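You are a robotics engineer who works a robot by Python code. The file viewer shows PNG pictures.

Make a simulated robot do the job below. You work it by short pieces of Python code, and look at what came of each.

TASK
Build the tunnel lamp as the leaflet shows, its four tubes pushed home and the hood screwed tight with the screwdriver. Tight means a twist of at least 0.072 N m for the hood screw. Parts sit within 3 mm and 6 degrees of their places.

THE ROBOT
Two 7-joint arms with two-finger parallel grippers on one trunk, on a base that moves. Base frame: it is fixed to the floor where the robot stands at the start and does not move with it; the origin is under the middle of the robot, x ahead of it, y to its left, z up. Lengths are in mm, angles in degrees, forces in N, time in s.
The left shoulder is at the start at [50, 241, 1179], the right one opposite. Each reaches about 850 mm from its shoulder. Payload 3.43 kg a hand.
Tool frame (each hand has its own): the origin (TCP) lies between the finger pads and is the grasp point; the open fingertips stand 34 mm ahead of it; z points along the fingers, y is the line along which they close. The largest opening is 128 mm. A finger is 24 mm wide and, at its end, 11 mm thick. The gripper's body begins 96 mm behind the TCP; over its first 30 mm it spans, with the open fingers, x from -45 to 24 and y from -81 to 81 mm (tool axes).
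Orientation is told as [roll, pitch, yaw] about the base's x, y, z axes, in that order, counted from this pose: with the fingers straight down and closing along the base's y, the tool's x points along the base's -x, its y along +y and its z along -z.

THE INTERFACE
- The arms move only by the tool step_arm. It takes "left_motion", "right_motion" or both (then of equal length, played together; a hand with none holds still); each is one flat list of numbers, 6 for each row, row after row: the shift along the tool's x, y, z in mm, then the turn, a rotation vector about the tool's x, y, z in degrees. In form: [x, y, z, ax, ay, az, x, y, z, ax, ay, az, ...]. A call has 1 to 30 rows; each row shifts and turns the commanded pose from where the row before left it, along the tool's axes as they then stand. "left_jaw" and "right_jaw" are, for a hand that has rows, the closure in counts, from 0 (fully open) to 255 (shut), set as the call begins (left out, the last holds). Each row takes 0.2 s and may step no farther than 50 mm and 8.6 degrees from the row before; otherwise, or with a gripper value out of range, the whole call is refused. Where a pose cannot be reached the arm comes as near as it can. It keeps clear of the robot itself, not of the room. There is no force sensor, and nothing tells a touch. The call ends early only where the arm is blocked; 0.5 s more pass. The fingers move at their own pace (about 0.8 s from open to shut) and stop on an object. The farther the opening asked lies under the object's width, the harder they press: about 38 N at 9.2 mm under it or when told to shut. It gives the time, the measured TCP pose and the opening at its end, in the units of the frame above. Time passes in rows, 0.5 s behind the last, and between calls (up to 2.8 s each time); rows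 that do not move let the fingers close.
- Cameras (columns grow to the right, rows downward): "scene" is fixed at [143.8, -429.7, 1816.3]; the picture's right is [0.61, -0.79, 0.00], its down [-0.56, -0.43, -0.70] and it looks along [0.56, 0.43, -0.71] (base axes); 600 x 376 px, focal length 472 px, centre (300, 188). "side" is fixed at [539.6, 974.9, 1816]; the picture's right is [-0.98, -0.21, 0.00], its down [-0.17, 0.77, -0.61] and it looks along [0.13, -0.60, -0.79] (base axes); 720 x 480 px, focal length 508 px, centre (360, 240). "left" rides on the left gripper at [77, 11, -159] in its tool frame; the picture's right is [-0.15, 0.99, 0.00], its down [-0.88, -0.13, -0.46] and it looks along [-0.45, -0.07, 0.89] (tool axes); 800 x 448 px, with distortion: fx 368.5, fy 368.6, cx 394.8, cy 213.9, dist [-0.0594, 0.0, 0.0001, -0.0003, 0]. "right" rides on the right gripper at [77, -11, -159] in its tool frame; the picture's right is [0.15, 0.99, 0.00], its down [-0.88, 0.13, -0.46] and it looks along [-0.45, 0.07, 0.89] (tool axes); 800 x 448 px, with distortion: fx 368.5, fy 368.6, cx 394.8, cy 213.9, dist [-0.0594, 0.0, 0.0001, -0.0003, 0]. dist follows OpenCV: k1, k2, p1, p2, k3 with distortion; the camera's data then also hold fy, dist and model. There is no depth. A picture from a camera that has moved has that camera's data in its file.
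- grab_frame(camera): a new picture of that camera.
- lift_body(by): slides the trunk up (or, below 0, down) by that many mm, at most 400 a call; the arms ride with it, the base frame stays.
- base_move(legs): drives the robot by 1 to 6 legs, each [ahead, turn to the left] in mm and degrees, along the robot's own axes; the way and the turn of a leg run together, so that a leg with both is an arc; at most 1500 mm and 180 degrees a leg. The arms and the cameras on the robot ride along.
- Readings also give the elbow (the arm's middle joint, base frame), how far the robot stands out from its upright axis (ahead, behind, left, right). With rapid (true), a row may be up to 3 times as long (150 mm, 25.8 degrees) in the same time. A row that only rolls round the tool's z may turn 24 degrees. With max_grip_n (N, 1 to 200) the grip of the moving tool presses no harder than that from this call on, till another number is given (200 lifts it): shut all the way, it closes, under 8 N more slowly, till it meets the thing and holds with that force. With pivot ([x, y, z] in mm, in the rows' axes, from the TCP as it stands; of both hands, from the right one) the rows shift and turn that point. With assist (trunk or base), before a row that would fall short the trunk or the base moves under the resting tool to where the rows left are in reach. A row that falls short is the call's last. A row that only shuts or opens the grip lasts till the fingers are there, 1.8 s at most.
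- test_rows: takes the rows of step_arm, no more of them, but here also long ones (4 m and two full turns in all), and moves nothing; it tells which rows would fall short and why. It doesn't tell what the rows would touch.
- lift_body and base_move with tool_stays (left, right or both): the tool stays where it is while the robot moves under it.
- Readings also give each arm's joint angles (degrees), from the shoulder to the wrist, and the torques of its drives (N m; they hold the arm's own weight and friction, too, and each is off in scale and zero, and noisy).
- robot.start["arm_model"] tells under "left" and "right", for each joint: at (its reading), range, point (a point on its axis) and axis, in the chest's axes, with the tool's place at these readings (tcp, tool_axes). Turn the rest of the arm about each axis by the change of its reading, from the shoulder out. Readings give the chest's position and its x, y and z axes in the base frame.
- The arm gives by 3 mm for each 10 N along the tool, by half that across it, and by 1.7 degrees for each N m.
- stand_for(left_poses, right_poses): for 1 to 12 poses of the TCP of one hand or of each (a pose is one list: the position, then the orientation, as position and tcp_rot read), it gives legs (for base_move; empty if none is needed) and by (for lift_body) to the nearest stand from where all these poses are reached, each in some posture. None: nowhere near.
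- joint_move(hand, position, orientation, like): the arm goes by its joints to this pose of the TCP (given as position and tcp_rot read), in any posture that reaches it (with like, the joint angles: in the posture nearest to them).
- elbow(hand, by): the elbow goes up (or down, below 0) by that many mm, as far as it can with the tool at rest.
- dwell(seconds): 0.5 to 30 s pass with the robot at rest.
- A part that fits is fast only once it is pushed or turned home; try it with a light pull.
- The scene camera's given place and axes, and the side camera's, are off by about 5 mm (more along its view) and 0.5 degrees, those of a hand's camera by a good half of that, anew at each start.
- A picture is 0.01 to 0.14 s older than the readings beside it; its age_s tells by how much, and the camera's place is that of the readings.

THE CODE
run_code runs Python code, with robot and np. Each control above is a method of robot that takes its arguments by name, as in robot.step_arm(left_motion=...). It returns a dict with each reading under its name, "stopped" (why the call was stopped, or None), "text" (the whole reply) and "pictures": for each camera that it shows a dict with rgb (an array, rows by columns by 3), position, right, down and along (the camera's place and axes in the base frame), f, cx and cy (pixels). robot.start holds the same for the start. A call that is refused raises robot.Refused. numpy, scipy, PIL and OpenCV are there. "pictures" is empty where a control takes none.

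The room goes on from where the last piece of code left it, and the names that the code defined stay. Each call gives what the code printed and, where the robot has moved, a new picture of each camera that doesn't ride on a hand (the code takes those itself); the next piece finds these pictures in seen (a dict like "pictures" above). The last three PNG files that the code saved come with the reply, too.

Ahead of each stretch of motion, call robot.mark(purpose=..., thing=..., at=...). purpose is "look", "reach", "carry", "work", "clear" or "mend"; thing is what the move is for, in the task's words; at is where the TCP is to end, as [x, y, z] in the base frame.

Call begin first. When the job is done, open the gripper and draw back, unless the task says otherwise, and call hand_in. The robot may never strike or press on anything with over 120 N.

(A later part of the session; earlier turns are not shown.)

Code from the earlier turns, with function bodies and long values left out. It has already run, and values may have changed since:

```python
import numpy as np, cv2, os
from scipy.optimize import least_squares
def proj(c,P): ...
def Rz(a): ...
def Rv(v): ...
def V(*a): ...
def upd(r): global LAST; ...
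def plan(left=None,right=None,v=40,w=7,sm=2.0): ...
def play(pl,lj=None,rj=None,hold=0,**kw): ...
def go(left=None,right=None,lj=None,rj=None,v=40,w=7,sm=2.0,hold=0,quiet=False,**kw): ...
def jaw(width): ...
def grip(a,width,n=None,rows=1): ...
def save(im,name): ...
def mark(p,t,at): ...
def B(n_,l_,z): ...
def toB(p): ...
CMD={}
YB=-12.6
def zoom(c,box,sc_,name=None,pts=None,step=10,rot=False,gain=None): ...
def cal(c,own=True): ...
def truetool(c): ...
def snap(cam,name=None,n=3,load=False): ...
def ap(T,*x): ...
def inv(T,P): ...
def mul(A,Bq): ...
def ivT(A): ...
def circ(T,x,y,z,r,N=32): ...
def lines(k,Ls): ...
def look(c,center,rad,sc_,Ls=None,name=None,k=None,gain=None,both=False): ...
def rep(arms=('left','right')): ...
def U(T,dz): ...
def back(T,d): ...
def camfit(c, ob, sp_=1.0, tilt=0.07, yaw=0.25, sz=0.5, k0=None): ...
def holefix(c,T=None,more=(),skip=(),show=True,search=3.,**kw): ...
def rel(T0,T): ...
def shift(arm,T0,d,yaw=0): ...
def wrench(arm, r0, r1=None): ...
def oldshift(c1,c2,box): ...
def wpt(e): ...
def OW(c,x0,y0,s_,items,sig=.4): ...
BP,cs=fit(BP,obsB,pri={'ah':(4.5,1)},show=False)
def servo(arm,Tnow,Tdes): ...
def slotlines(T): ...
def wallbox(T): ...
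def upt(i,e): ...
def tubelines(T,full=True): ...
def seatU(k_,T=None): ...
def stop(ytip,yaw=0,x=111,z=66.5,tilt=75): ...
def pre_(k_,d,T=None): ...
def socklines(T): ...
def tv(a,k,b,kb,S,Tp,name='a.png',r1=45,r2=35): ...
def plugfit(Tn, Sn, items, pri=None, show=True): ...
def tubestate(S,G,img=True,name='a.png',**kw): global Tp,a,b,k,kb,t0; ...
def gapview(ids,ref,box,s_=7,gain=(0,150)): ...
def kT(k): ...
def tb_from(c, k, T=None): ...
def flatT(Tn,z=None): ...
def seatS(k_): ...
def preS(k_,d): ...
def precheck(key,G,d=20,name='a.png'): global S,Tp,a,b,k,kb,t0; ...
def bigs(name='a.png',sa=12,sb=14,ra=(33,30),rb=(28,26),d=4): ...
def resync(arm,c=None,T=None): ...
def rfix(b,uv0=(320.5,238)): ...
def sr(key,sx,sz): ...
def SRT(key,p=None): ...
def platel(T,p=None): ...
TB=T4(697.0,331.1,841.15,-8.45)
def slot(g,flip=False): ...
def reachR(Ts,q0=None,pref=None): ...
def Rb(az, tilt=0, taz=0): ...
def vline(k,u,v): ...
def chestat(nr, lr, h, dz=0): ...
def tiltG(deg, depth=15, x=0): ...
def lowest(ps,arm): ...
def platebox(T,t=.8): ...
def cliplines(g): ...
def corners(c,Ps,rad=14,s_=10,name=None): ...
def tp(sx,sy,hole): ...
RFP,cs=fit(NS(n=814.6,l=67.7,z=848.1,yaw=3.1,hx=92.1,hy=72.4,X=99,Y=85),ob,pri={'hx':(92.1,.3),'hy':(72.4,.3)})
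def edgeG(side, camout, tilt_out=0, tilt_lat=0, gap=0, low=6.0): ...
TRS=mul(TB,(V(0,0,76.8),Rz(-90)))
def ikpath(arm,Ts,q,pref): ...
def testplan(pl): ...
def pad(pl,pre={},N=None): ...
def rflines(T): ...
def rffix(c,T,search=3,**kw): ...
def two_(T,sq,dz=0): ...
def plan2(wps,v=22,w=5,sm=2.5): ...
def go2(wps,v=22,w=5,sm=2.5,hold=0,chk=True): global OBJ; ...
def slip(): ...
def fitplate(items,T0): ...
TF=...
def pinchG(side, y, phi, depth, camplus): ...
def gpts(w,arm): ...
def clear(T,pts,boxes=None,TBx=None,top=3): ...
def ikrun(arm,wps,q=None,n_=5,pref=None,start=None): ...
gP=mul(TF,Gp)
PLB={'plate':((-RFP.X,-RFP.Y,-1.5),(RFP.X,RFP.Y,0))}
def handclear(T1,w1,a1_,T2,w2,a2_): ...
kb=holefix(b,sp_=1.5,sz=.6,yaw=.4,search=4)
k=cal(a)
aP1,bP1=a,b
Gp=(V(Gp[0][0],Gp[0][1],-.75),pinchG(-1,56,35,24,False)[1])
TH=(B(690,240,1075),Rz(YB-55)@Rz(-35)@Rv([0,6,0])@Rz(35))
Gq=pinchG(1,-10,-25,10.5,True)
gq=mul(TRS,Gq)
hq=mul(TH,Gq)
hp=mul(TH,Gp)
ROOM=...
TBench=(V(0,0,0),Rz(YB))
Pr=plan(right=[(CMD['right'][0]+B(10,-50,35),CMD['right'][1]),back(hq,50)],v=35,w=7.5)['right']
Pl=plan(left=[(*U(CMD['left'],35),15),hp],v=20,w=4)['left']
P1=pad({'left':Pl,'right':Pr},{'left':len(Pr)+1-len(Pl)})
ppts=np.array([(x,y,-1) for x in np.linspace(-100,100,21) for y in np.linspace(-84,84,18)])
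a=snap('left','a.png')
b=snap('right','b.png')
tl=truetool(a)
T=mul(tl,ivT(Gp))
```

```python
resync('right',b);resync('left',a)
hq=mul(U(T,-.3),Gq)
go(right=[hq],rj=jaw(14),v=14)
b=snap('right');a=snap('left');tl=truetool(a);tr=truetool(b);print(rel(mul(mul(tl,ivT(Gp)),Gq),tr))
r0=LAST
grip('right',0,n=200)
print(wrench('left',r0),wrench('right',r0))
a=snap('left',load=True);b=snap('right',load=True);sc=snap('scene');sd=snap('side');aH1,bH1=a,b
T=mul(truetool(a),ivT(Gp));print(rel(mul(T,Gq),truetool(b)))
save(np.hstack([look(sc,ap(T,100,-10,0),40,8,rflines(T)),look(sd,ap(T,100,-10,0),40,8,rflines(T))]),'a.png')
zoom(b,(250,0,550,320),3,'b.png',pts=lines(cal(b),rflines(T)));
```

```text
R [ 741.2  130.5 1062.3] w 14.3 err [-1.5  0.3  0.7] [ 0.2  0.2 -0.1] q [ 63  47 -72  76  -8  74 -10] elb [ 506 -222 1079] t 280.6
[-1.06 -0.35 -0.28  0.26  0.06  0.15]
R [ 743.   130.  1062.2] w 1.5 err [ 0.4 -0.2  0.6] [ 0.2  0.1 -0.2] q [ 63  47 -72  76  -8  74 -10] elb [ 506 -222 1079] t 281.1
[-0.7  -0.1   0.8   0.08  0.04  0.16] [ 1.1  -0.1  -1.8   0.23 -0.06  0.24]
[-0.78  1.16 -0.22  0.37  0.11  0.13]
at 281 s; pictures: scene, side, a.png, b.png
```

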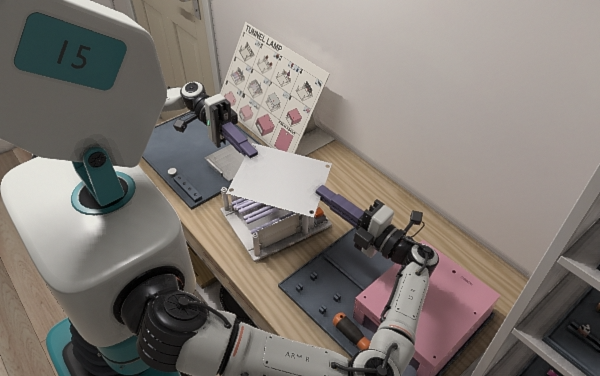

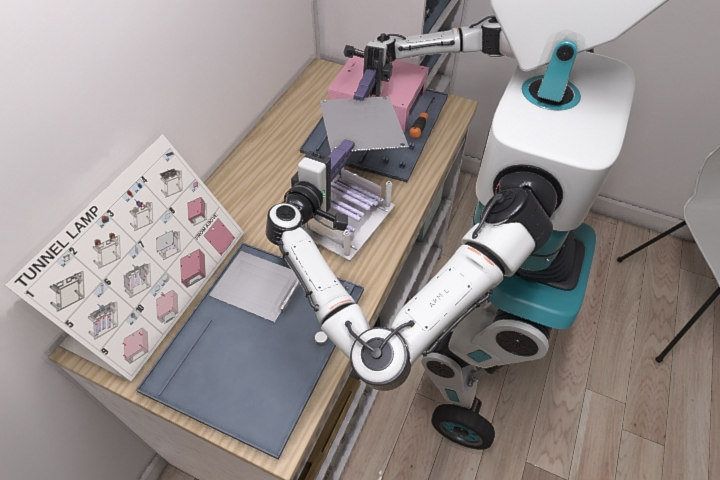

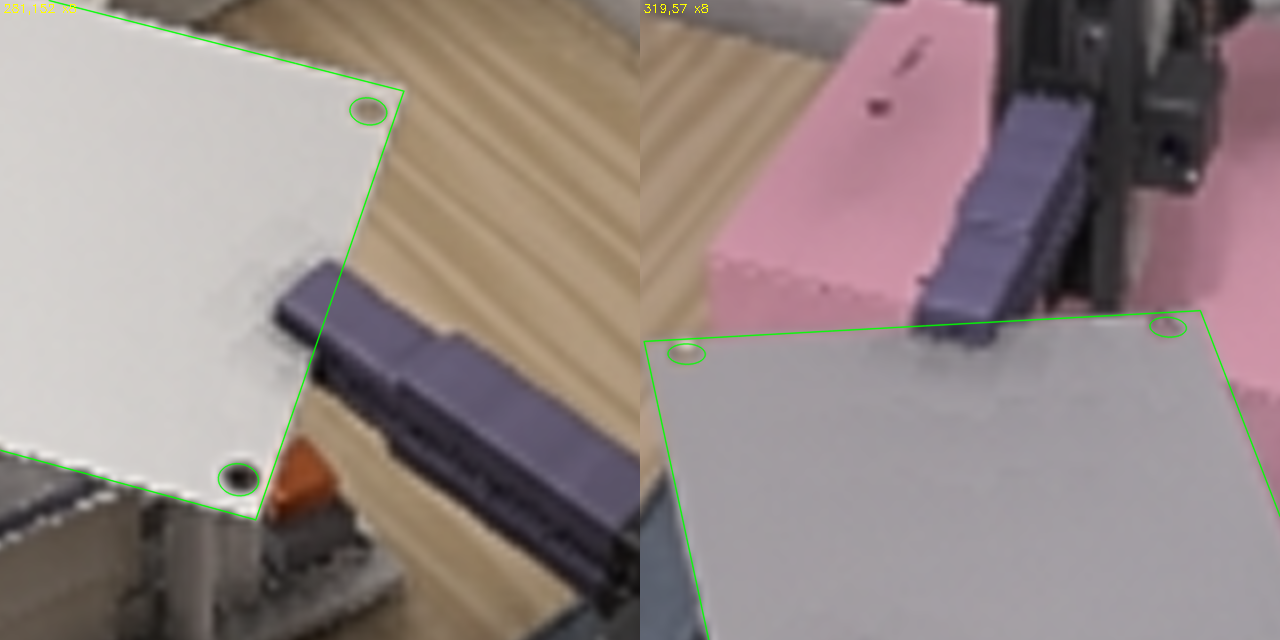

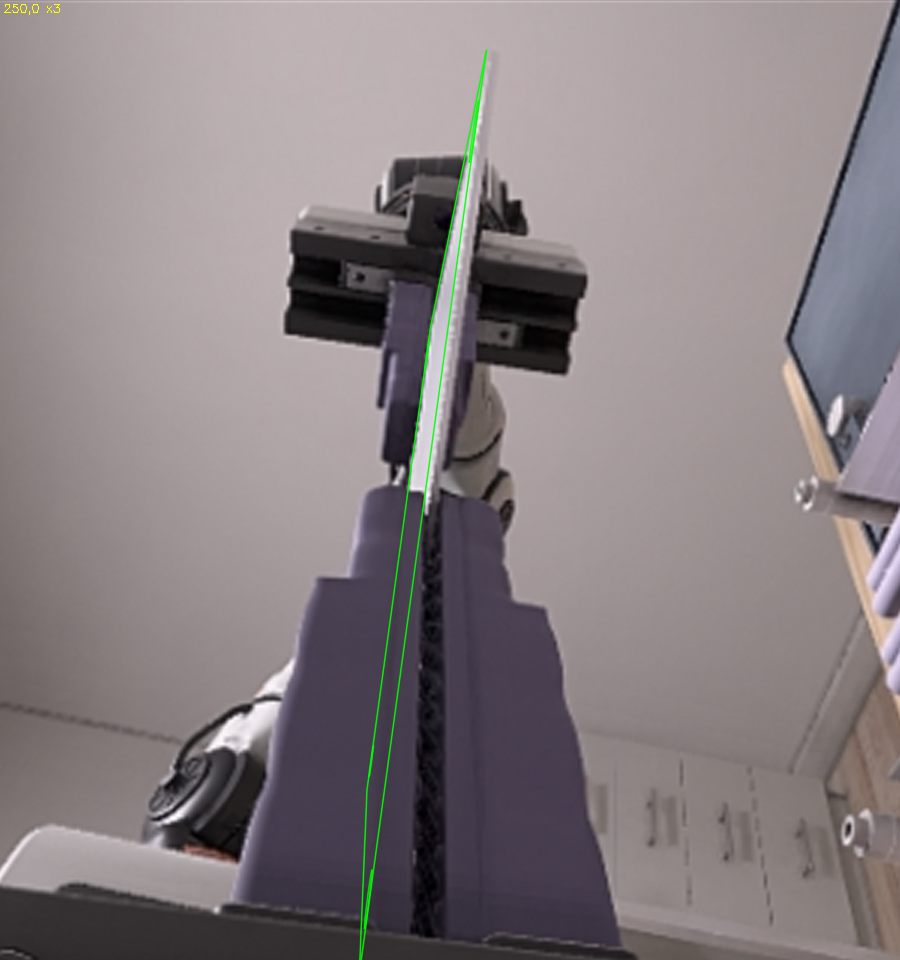

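```python
r0=LAST
grip('left',9,rows=3)
print(wrench('left',r0),wrench('right',r0));rep(['right'])
a=snap('left');b=snap('right',load=True)
print(oldshift(bH1,b,(400,10,425,60)),oldshift(bH1,b,(385,120,408,160)))
save(np.hstack([zoom(bH1,(340,0,460,200),4.5),zoom(b,(340,0,460,200),4.5),zoom(a,(350,50,430,250),4.5)]),'a.png')
```

```text
L [ 679.8  363.  1086.7] w 9.2 err [0.  0.1 0.3] [-0.2  0.  -0.4] q [ 47  64 -48 106 153 -57  11] elb [ 419  752 1087] t 282.3
[ 0.7   0.2   0.9  -0.14 -0.05 -0.13] [-0.5   0.1  -0.3  -0.25 -0.01 -0.09]
R [ 743.1  129.9 1062.5] w 1.5 err [ 0.4 -0.3  0.9] [0.1 0.1 0. ] q [ 63  47 -72  76  -9  74 -10] elb [ 508 -218 1080] t 282.3
(array([0.19, 0.14], dtype=float32), 0.94) (array([-0.84,  3.84], dtype=float32), 0.7)
at 282 s; pictures: scene, side, a.png
```

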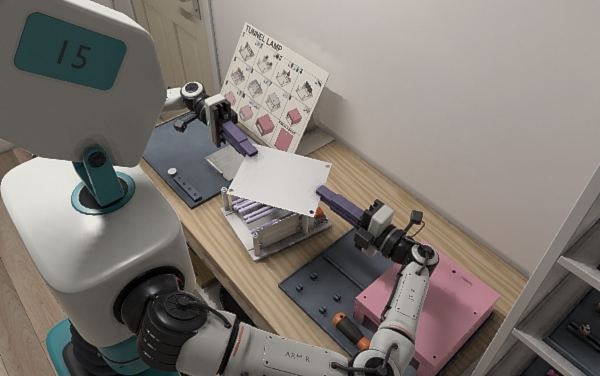

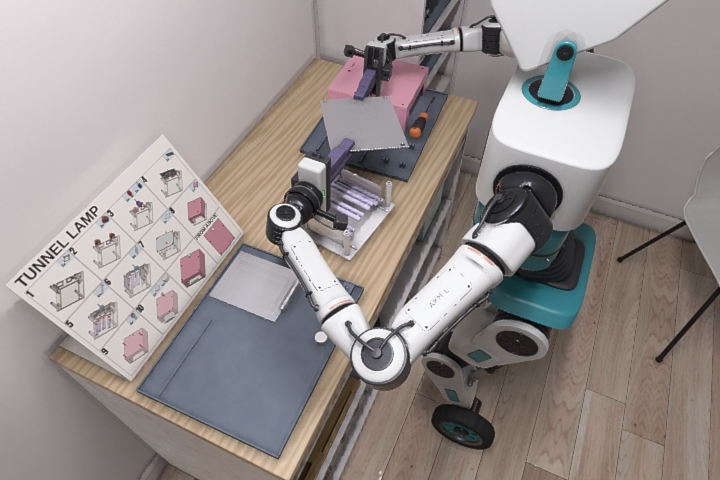

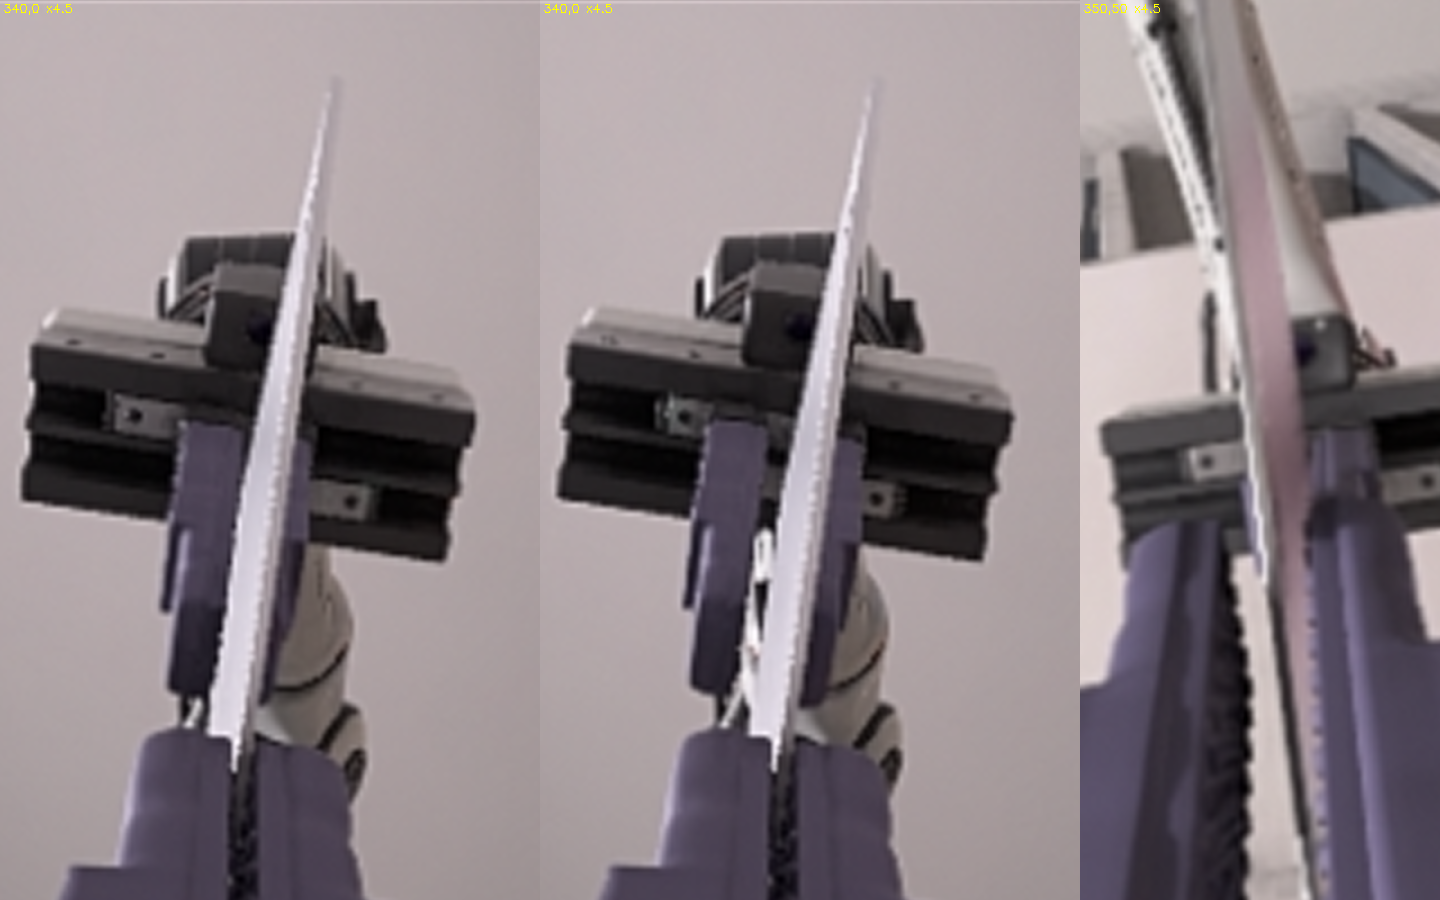

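```python
resync('left',a);resync('right',b)
Gq=(Gq[0]+V(.3,0,0),Gq[1])
gq=mul(TRS,Gq)
view=(B(690,338,1030),Rb(171.5))
Pl=plan(left=[(*back(CMD['left'],50),20),(B(685,440,1100),Rb(176,45,-90)),view],v=30,w=6.5)['left']
Pr=plan(right=[U(gq,60),(*U(gq,16),12)],v=20,w=4)['right']
P1=pad({'left':Pl,'right':Pr},{'right':3});print(len(Pl),len(Pr));testplan(P1)
for L_,R_ in list(zip(P1['left'],P1['right']))[::2]:
    T=mul(R_,ivT(Gq));print(toB(T[0]).round(),toB(L_[0]).round(),'plate-left',clear(L_,gpts(9,'left'),PLB,T,1)[0][0],'right-room',clear(R_,gpts(2,'right'),ROOM,TBench,1)[0][:2],'hands',handclear(L_,9,'left',R_,2,'right'),'plate-lamp',clear(T,ppts,top=1)[0][:2])
```

```text
18 17
every row is in reach
[ 689.  241. 1075.] [ 680.  368. 1087.] plate-left 3.4 right-room (55.8, 'hood') hands 177 plate-lamp (147.7, 'post1-1')
[ 689.  241. 1075.] [ 680.  401. 1091.] plate-left 4.2 right-room (55.8, 'hood') hands 209 plate-lamp (147.7, 'post1-1')
[ 689.  252. 1066.] [ 681.  419. 1094.] plate-left 15.0 right-room (52.3, 'hood') hands 217 plate-lamp (138.9, 'post1-1')
[ 690.  272. 1049.] [ 683.  428. 1096.] plate-left 22.1 right-room (50.3, 'hood') hands 209 plate-lamp (121.4, 'post1-1')
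[ 692.  290. 1032.] [ 684.  436. 1099.] plate-left 36.1 right-room (42.6, 'hood') hands 204 plate-lamp (104.4, 'post-1-1')
[ 694.  305. 1015.] [ 686.  423. 1088.] plate-left 34.4 right-room (48.7, 'hood') hands 179 plate-lamp (87.5, 'post-1-1')
[695. 319. 997.] [ 687.  395. 1069.] plate-left 32.4 right-room (53.6, 'hood') hands 139 plate-lamp (71.2, 'post-1-1')
[697. 329. 979.] [ 689.  366. 1049.] plate-left 33.1 right-room (51.4, 'hood') hands 103 plate-lamp (54.9, 'post-1-1')
[697. 331. 957.] [ 690.  342. 1032.] plate-left 40.8 right-room (35.1, 'holders') hands 84 plate-lamp (33.1, 'post-1-1')
[697. 331. 937.] [ 690.  338. 1030.] plate-left 59.2 right-room (15.7, 'holders') hands 90 plate-lamp (12.7, 'post-1-1')
at 282 s; pictures: scene, side
```

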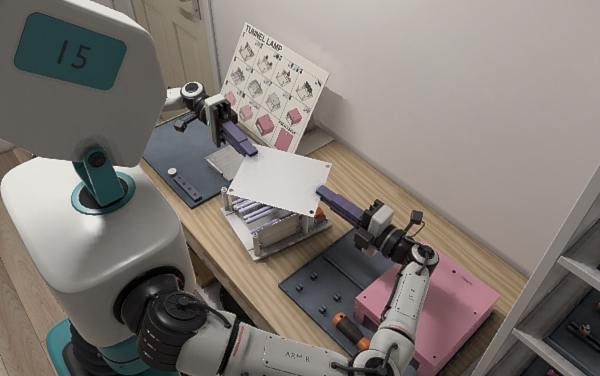

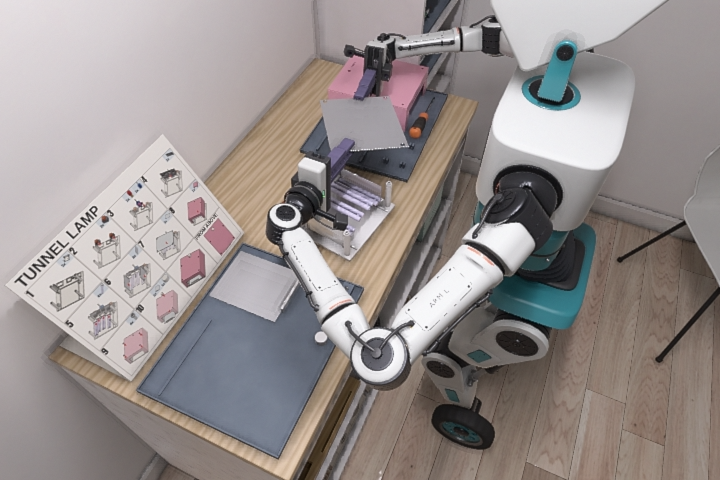

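```python
Pl=plan(left=[(*back(CMD['left'],60),20),(B(685,455,1105),Rb(176,45,-90)),view],v=30,w=6.5)['left']
P1=pad({'left':Pl,'right':Pr},{'right':4});testplan(P1)
mark('carry','top reflector',gq[0])
play(P1,lj=jaw(9),rj=255);rep()
a=snap('left','a.png');b=snap('right','b.png')
```

```text
every row is in reach
L [ 688.1  337.2 1030. ] w 9.2 err [-1.9 -0.8  0. ] [ 0.1 -0.5 -0.2] q [  94   29  -79  102   95 -102   65] elb [ 585  611 1203] t 286.8
R [660.9 214.3 933.1] w 1.5 err [ 1.5  0.7 -0.1] [ 0.1  0.4 -0.2] q [  8  47 -48 121  -8   2 -46] elb [ 348 -218  961] t 286.8
at 287 s; pictures: scene, side, a.png, b.png
```

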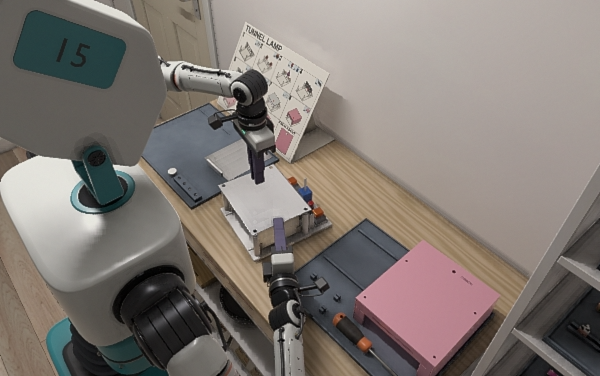

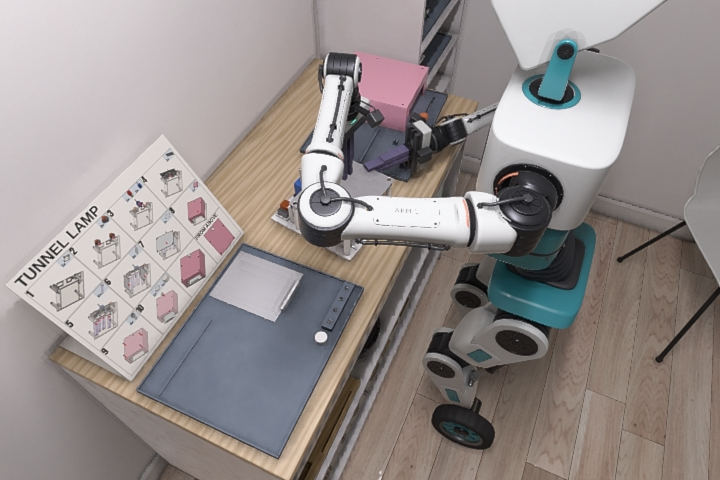

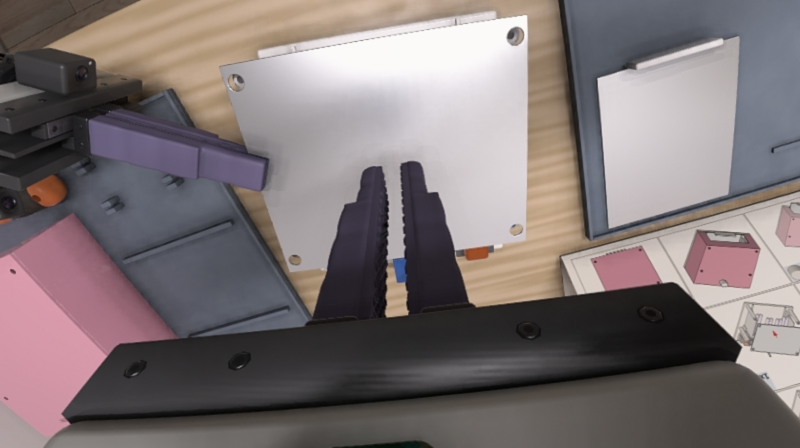

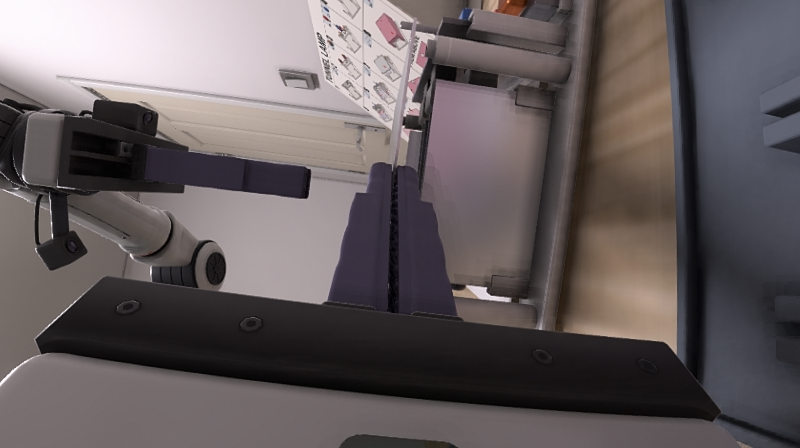

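```python
Tn=mul(truetool(b),ivT(Gq));print(rel(U(TRS,16),Tn))
def four(c,T,k=None,rad=16,s_=11,ov=True,name='a.png'):
    k=k or cal(c);o=[];o2=[]
    pins=[circ(TB,h*BP.px,g_*BP.py,BP.ph,r_) for h in(1,-1) for g_ in(1,-1) for r_ in(2.1,4.5)]
    for sx,sy in((1,-1),(-1,-1),(1,1),(-1,1)):
        P=ap(T,sx*93,sy*74,0);o.append(look(c,P,rad,s_,None,k=k));o2.append(look(c,P,rad,s_,rflines(T)+pins,k=k))
    save(np.vstack([np.hstack(o),np.hstack(o2)]),name)
four(a,Tn)
look(b,ap(TB,72,-60,82),(50,70),7,rflines(Tn)+[circ(TB,h*BP.px,g_*BP.py,BP.ph,4.5) for h in(1,-1) for g_ in(1,-1)],'b.png',both=True);
```

```text
[-1.33  0.19 -0.39 -0.39  0.04 -0.09]
at 287 s; pictures: a.png, b.png
```

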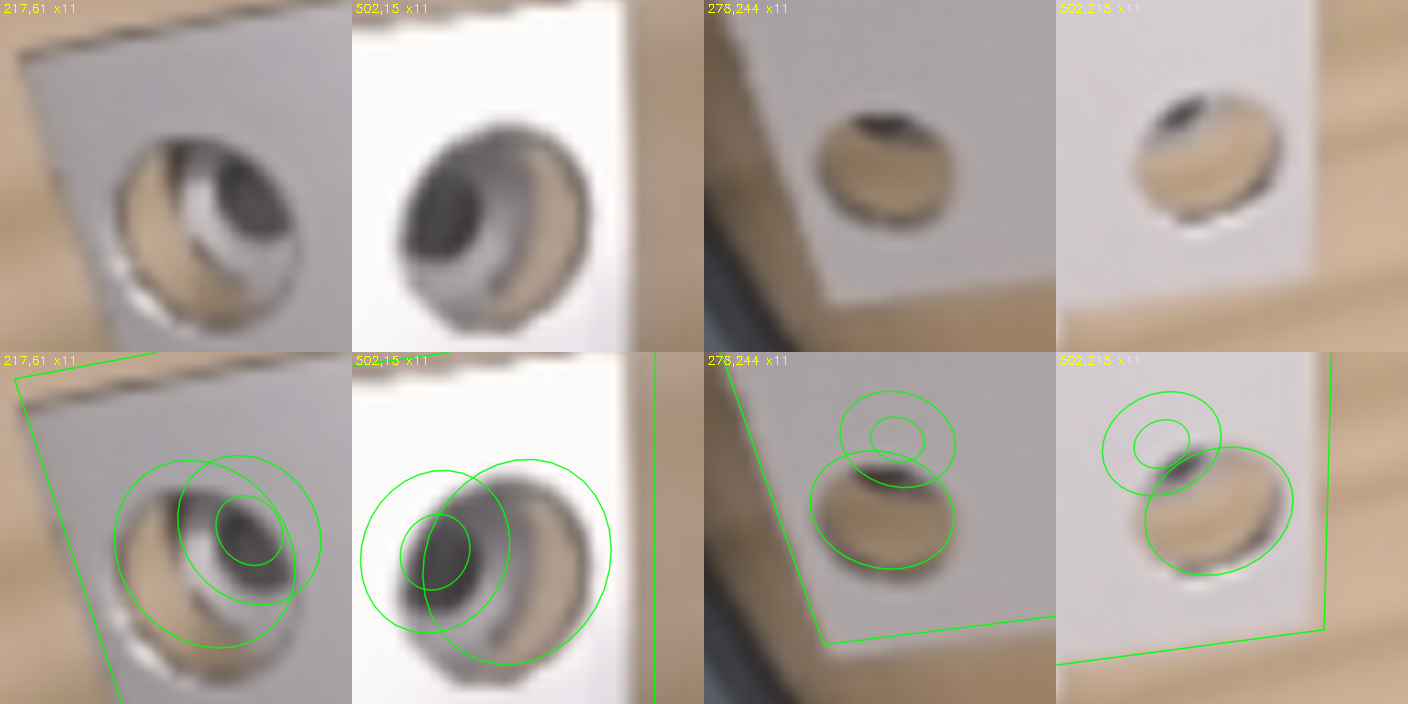

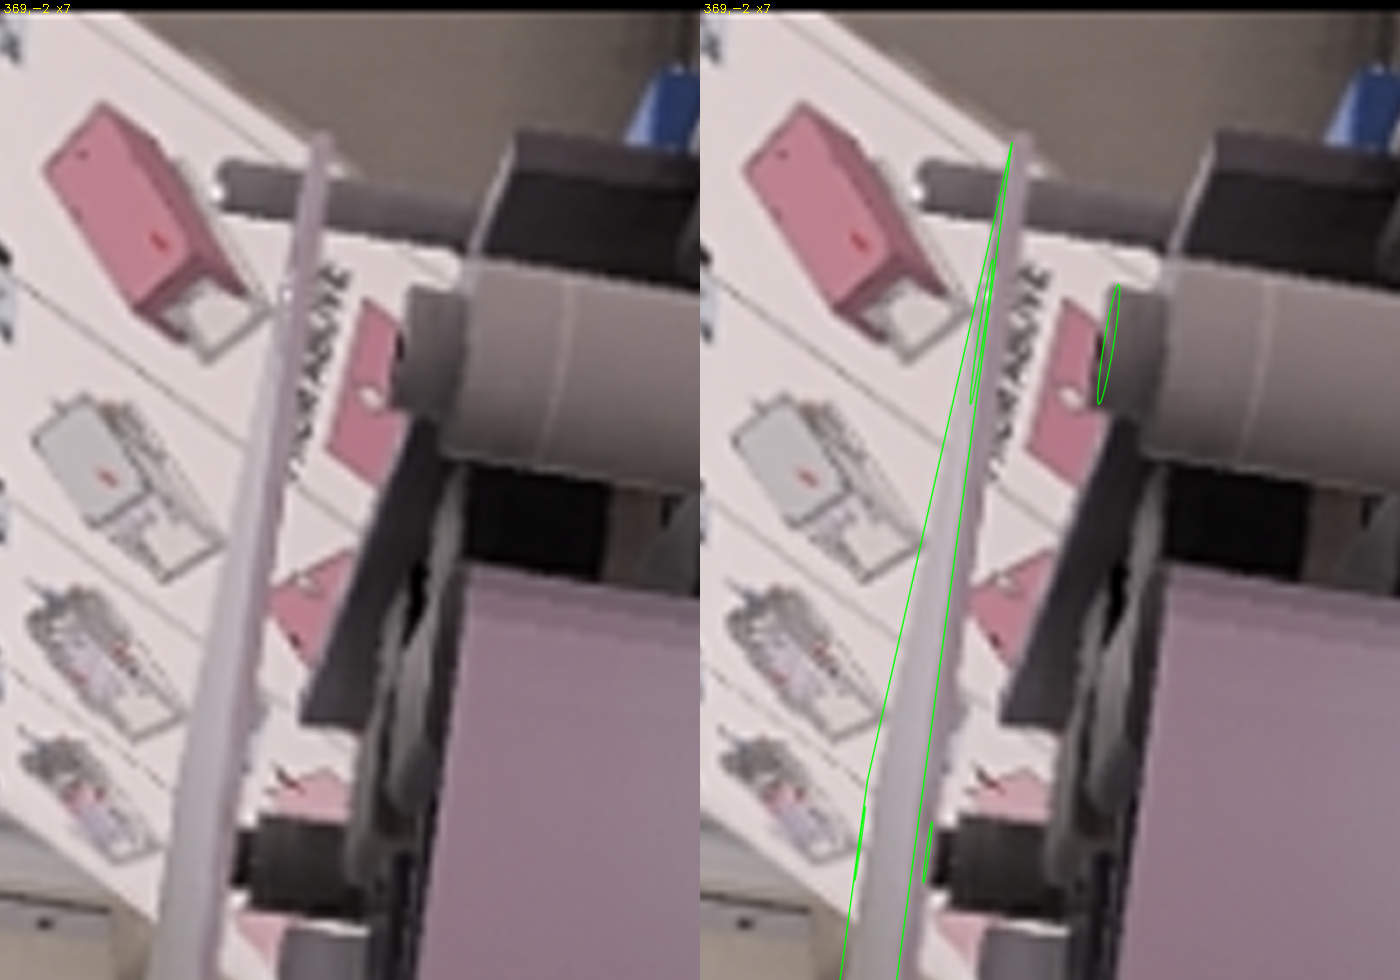

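```python
PH=lambda h,g_:ap(TB,h*BP.px,g_*BP.py,BP.ph)
k,z,e=camfit(a,[(PH(-1,-1),217+252/11,61+201/11,.3),(PH(-1,1),502+91/11,15+217/11,.3),(PH(1,-1),278+(194-3)/11,244+(87+24)/11,.9),(PH(1,1),502+(106+9)/11,215+(92+15)/11,.9)],sp_=2,sz=.7,yaw=.5);print(z,e)
kb,z,e=camfit(b,[(PH(1,-1),369+403/7,-2+347/7,.4)],sp_=1.5,sz=1,yaw=.3);print(z,e)
obs=[((92.15,-72.2,0),217+205/11,61+237/11),((RFP.X,-RFP.Y,0),217+20/11,61+54/11),((-92.15,-72.2,0),502+145/11,15+230/11),((92.15,72.2,0),278+182/11,244+174/11),((RFP.X,RFP.Y,0),278+125/11,244+305/11),((-92.15,72.2,0),502+155/11,215+160/11),((-RFP.X,RFP.Y,0),502+260/11,215+272/11)]
def Tz(z): return (Tn[0]+Tn[1]@z[:3],Tn[1]@Rv(z[3:]))
def res(z):
    T=Tz(z);e1=(proj(k,[ap(T,o[0]) for o in obs])-[o[1:] for o in obs]).ravel()/.35
    e2=(proj(kb,[ap(T,RFP.X,RFP.Y,-.75),ap(T,-RFP.X,RFP.Y,0)])-[(369+322/7,-2+133/7),(369+181/7,-2+790/7)])/[(.4,.8),(.5,5)]
    return np.r_[e1,e2.ravel(),z/V(3,3,1,1,1,1)]
r=least_squares(res,np.zeros(6));Tp=Tz(r.x);print(r.fun.round(1),r.x)
TRS=mul(TB,(V(0,0,79.3),Rz(-90)))
print('plate vs seat',rel(TRS,Tp));print([ (inv(TB,ap(Tp,sx*92.15,sy*72.2,-1.5))-V(sy*BP.px,-sx*BP.py,BP.ph)).round(1) for sx in(1,-1) for sy in(1,-1)])
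```

```text
[-1.13  0.16 -0.86  0.   -0.   -0.09] [ 0.18 -0.21 -0.38  0.12  0.89 -0.49 -0.15  0.07]
[ 0.13 -0.22 -0.34  0.    0.   -0.01] [ 0.08 -0.01]
[ 0.4 -1.6 -1.   0.7  0.2 -0.2  0.2  0.7 -0.   1.7  0.1 -0.3  0.   0.9  0.9  1.4  0.3 -0.2  0.2  0.1 -1.8  0.1 -0.6  0.1] [ 0.5   0.21 -1.81  0.12 -0.61  0.1 ]
plate vs seat [-0.84  0.38 11.31 -0.27 -0.57  0.01]
[array([0.2, 0.8, 7.9]), array([0.6, 0.8, 8.6]), array([0.2, 0.9, 6.1]), array([0.5, 0.8, 6.8])]
at 287 s; pictures: none, as the robot has not moved
```

```python
go(right=[shift('right',TB,(-.4,-.8,-4.8))],v=3,hold=1);r0=LAST
a=snap('left');b=snap('right')
four(a,U(Tp,-4.8),k,s_=11)
```

```text
R [659.  214.5 927.5] w 1.5 err [ 0.1  1.6 -0.9] [0.1 0.4 0.1] q [  7  46 -48 121  -9   3 -46] elb [ 347 -220  959] t 287.9
at 288 s; pictures: scene, side, a.png
```

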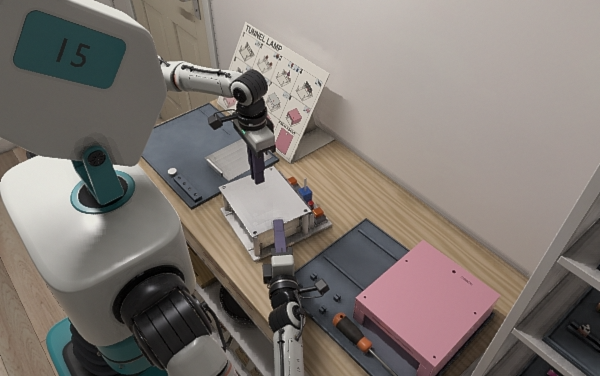

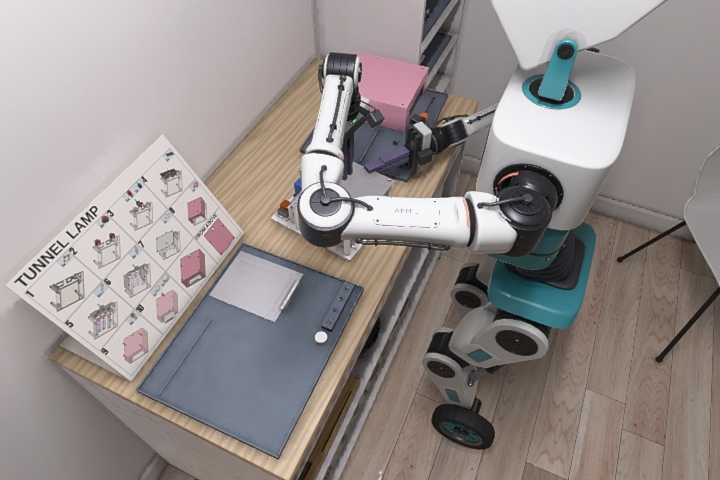

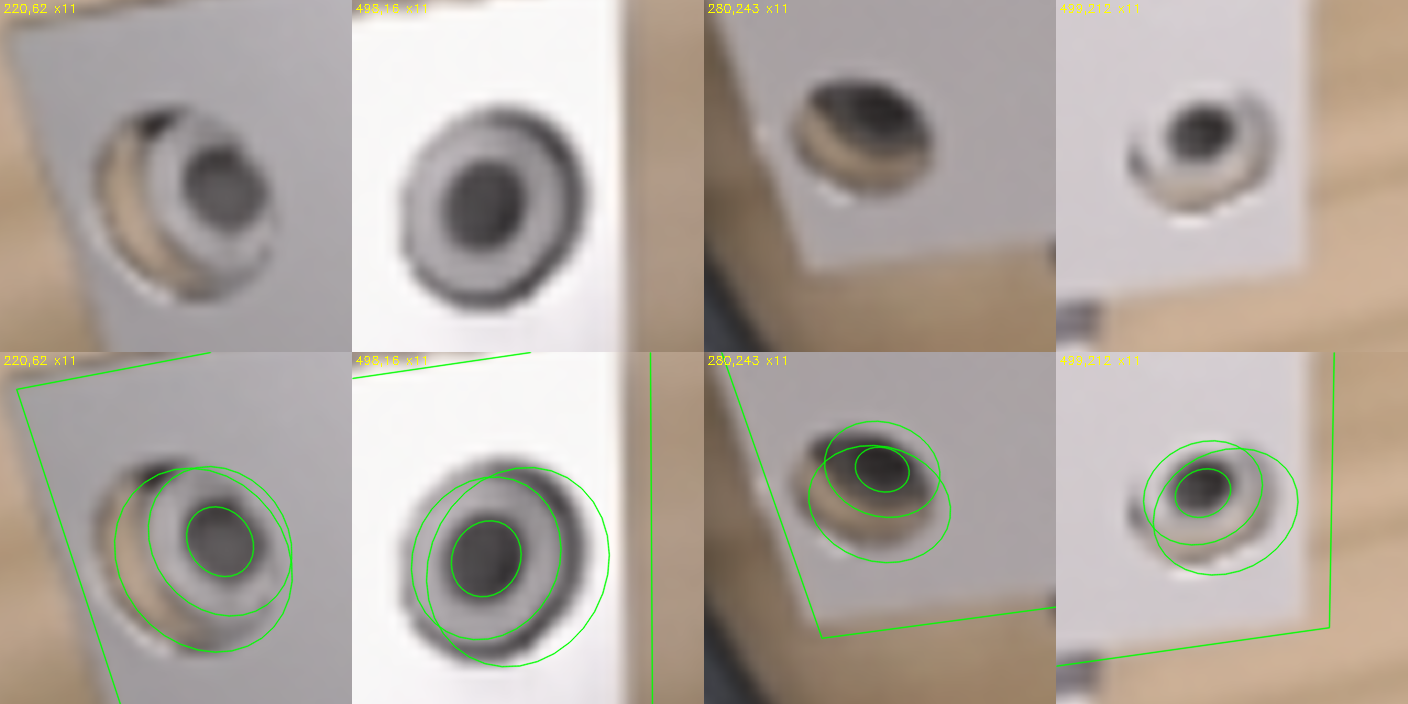

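```python
go(right=[shift('right',TB,(0,.4,-1)),shift('right',TB,(0,.4,-5.8))],v=2,hold=1);print(wrench('right',r0))
a=snap('left');b=snap('right',load=True)
four(a,TRS,k,s_=11)
look(b,ap(TB,72,-60,82),(50,70),7,rflines(TRS)+[circ(TB,h*BP.px,g_*BP.py,BP.ph,4.5) for h in(1,-1) for g_ in(1,-1)],'b.png',both=True);
```

```text
R [657.9 212.8 922.3] w 1.5 err [-1.  -0.4 -0.3] [0.1 0.4 0.1] q [  6  46 -48 120  -9   4 -47] elb [ 341 -216  957] t 289.2
[ 0.5  -0.6  -0.4   0.18 -0.17  0.09]
at 289 s; pictures: scene, side, a.png, b.png
```

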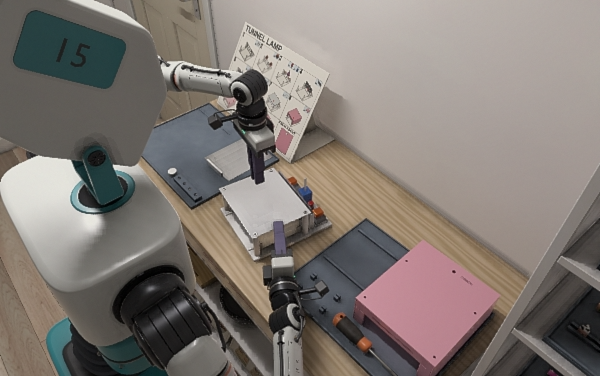

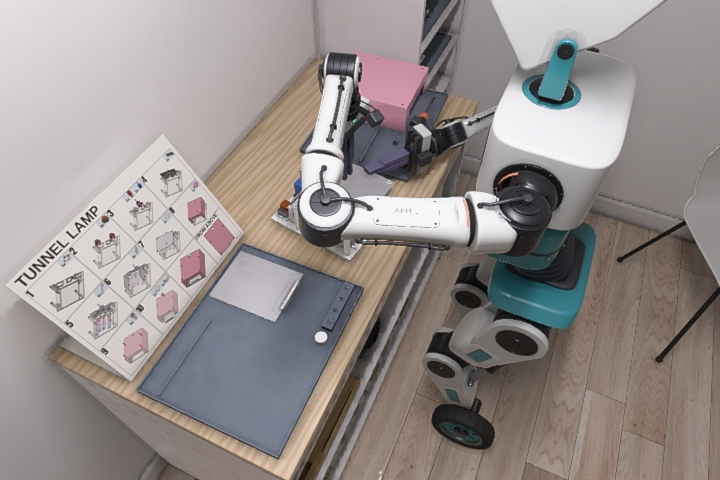

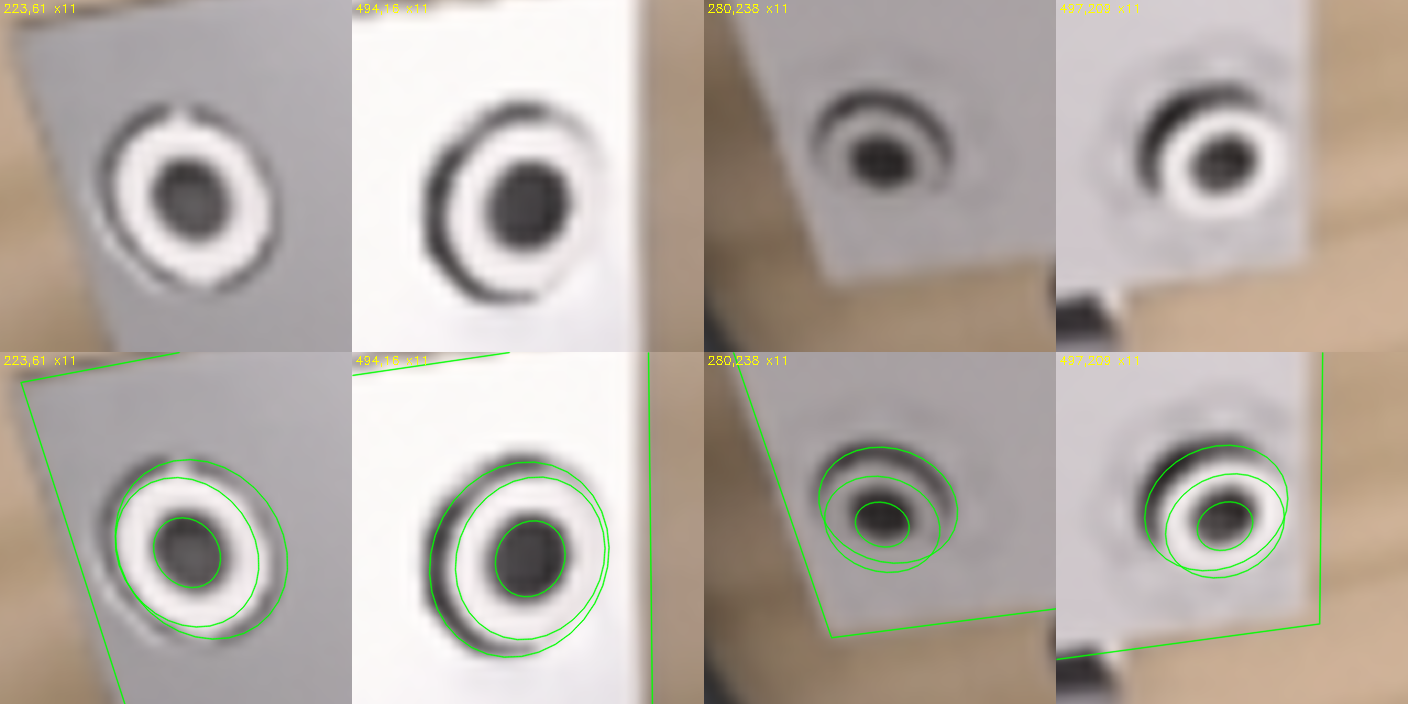

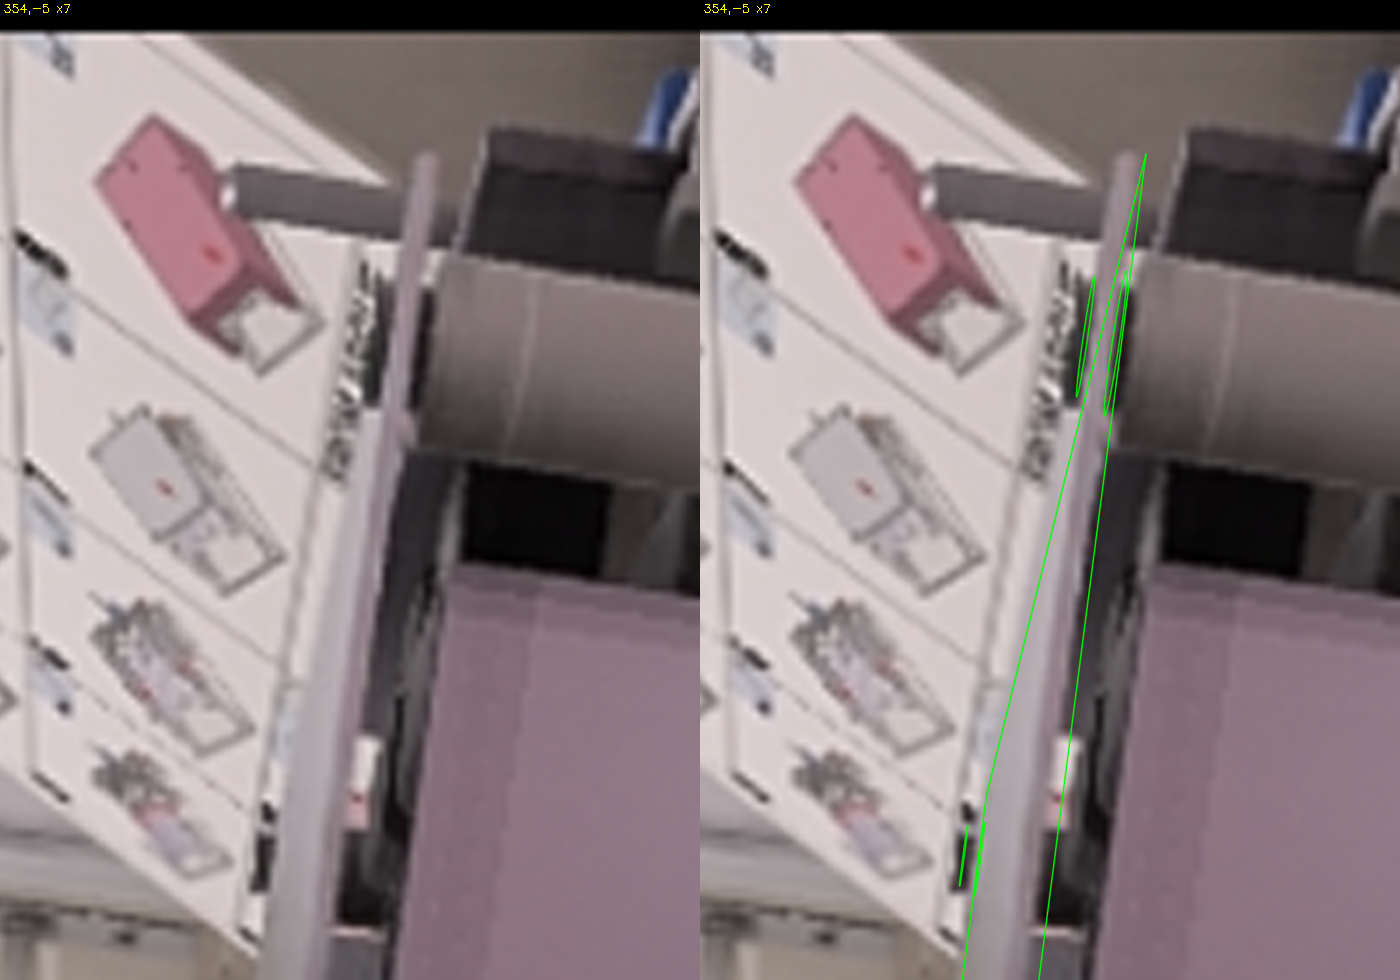

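```python
mark('clear','top reflector',back(CMD['right'],50)[0])
grip('right',12,rows=2)
a=snap('left');b=snap('right')
four(a,TRS,k,s_=11)
look(b,ap(TB,72,-60,82),(50,70),7,None,'b.png');
k=holefix(a,sp_=2,sz=.8,yaw=.6);print(flatT(tb_from(a,k)));aTop=a
```

```text
R [658.2 214.3 924.2] w 12.5 err [-0.7  1.1  1.6] [0.3 0.1 0. ] q [  6  46 -48 119  -9   5 -47] elb [ 342 -214  955] t 290.2
holefix 179 ['NL', 'NR', 'FL', 'FR'] shift [-0.93 -0.19 -0.18] turn [-0.01 -0.03 -0.05] res [-0.5 -0.9  0.6 -0.8 -1.   1.1  0.9  1.1]
[697.83 331.31 841.33  -8.4 ]
at 290 s; pictures: scene, side, a.png, b.png
```

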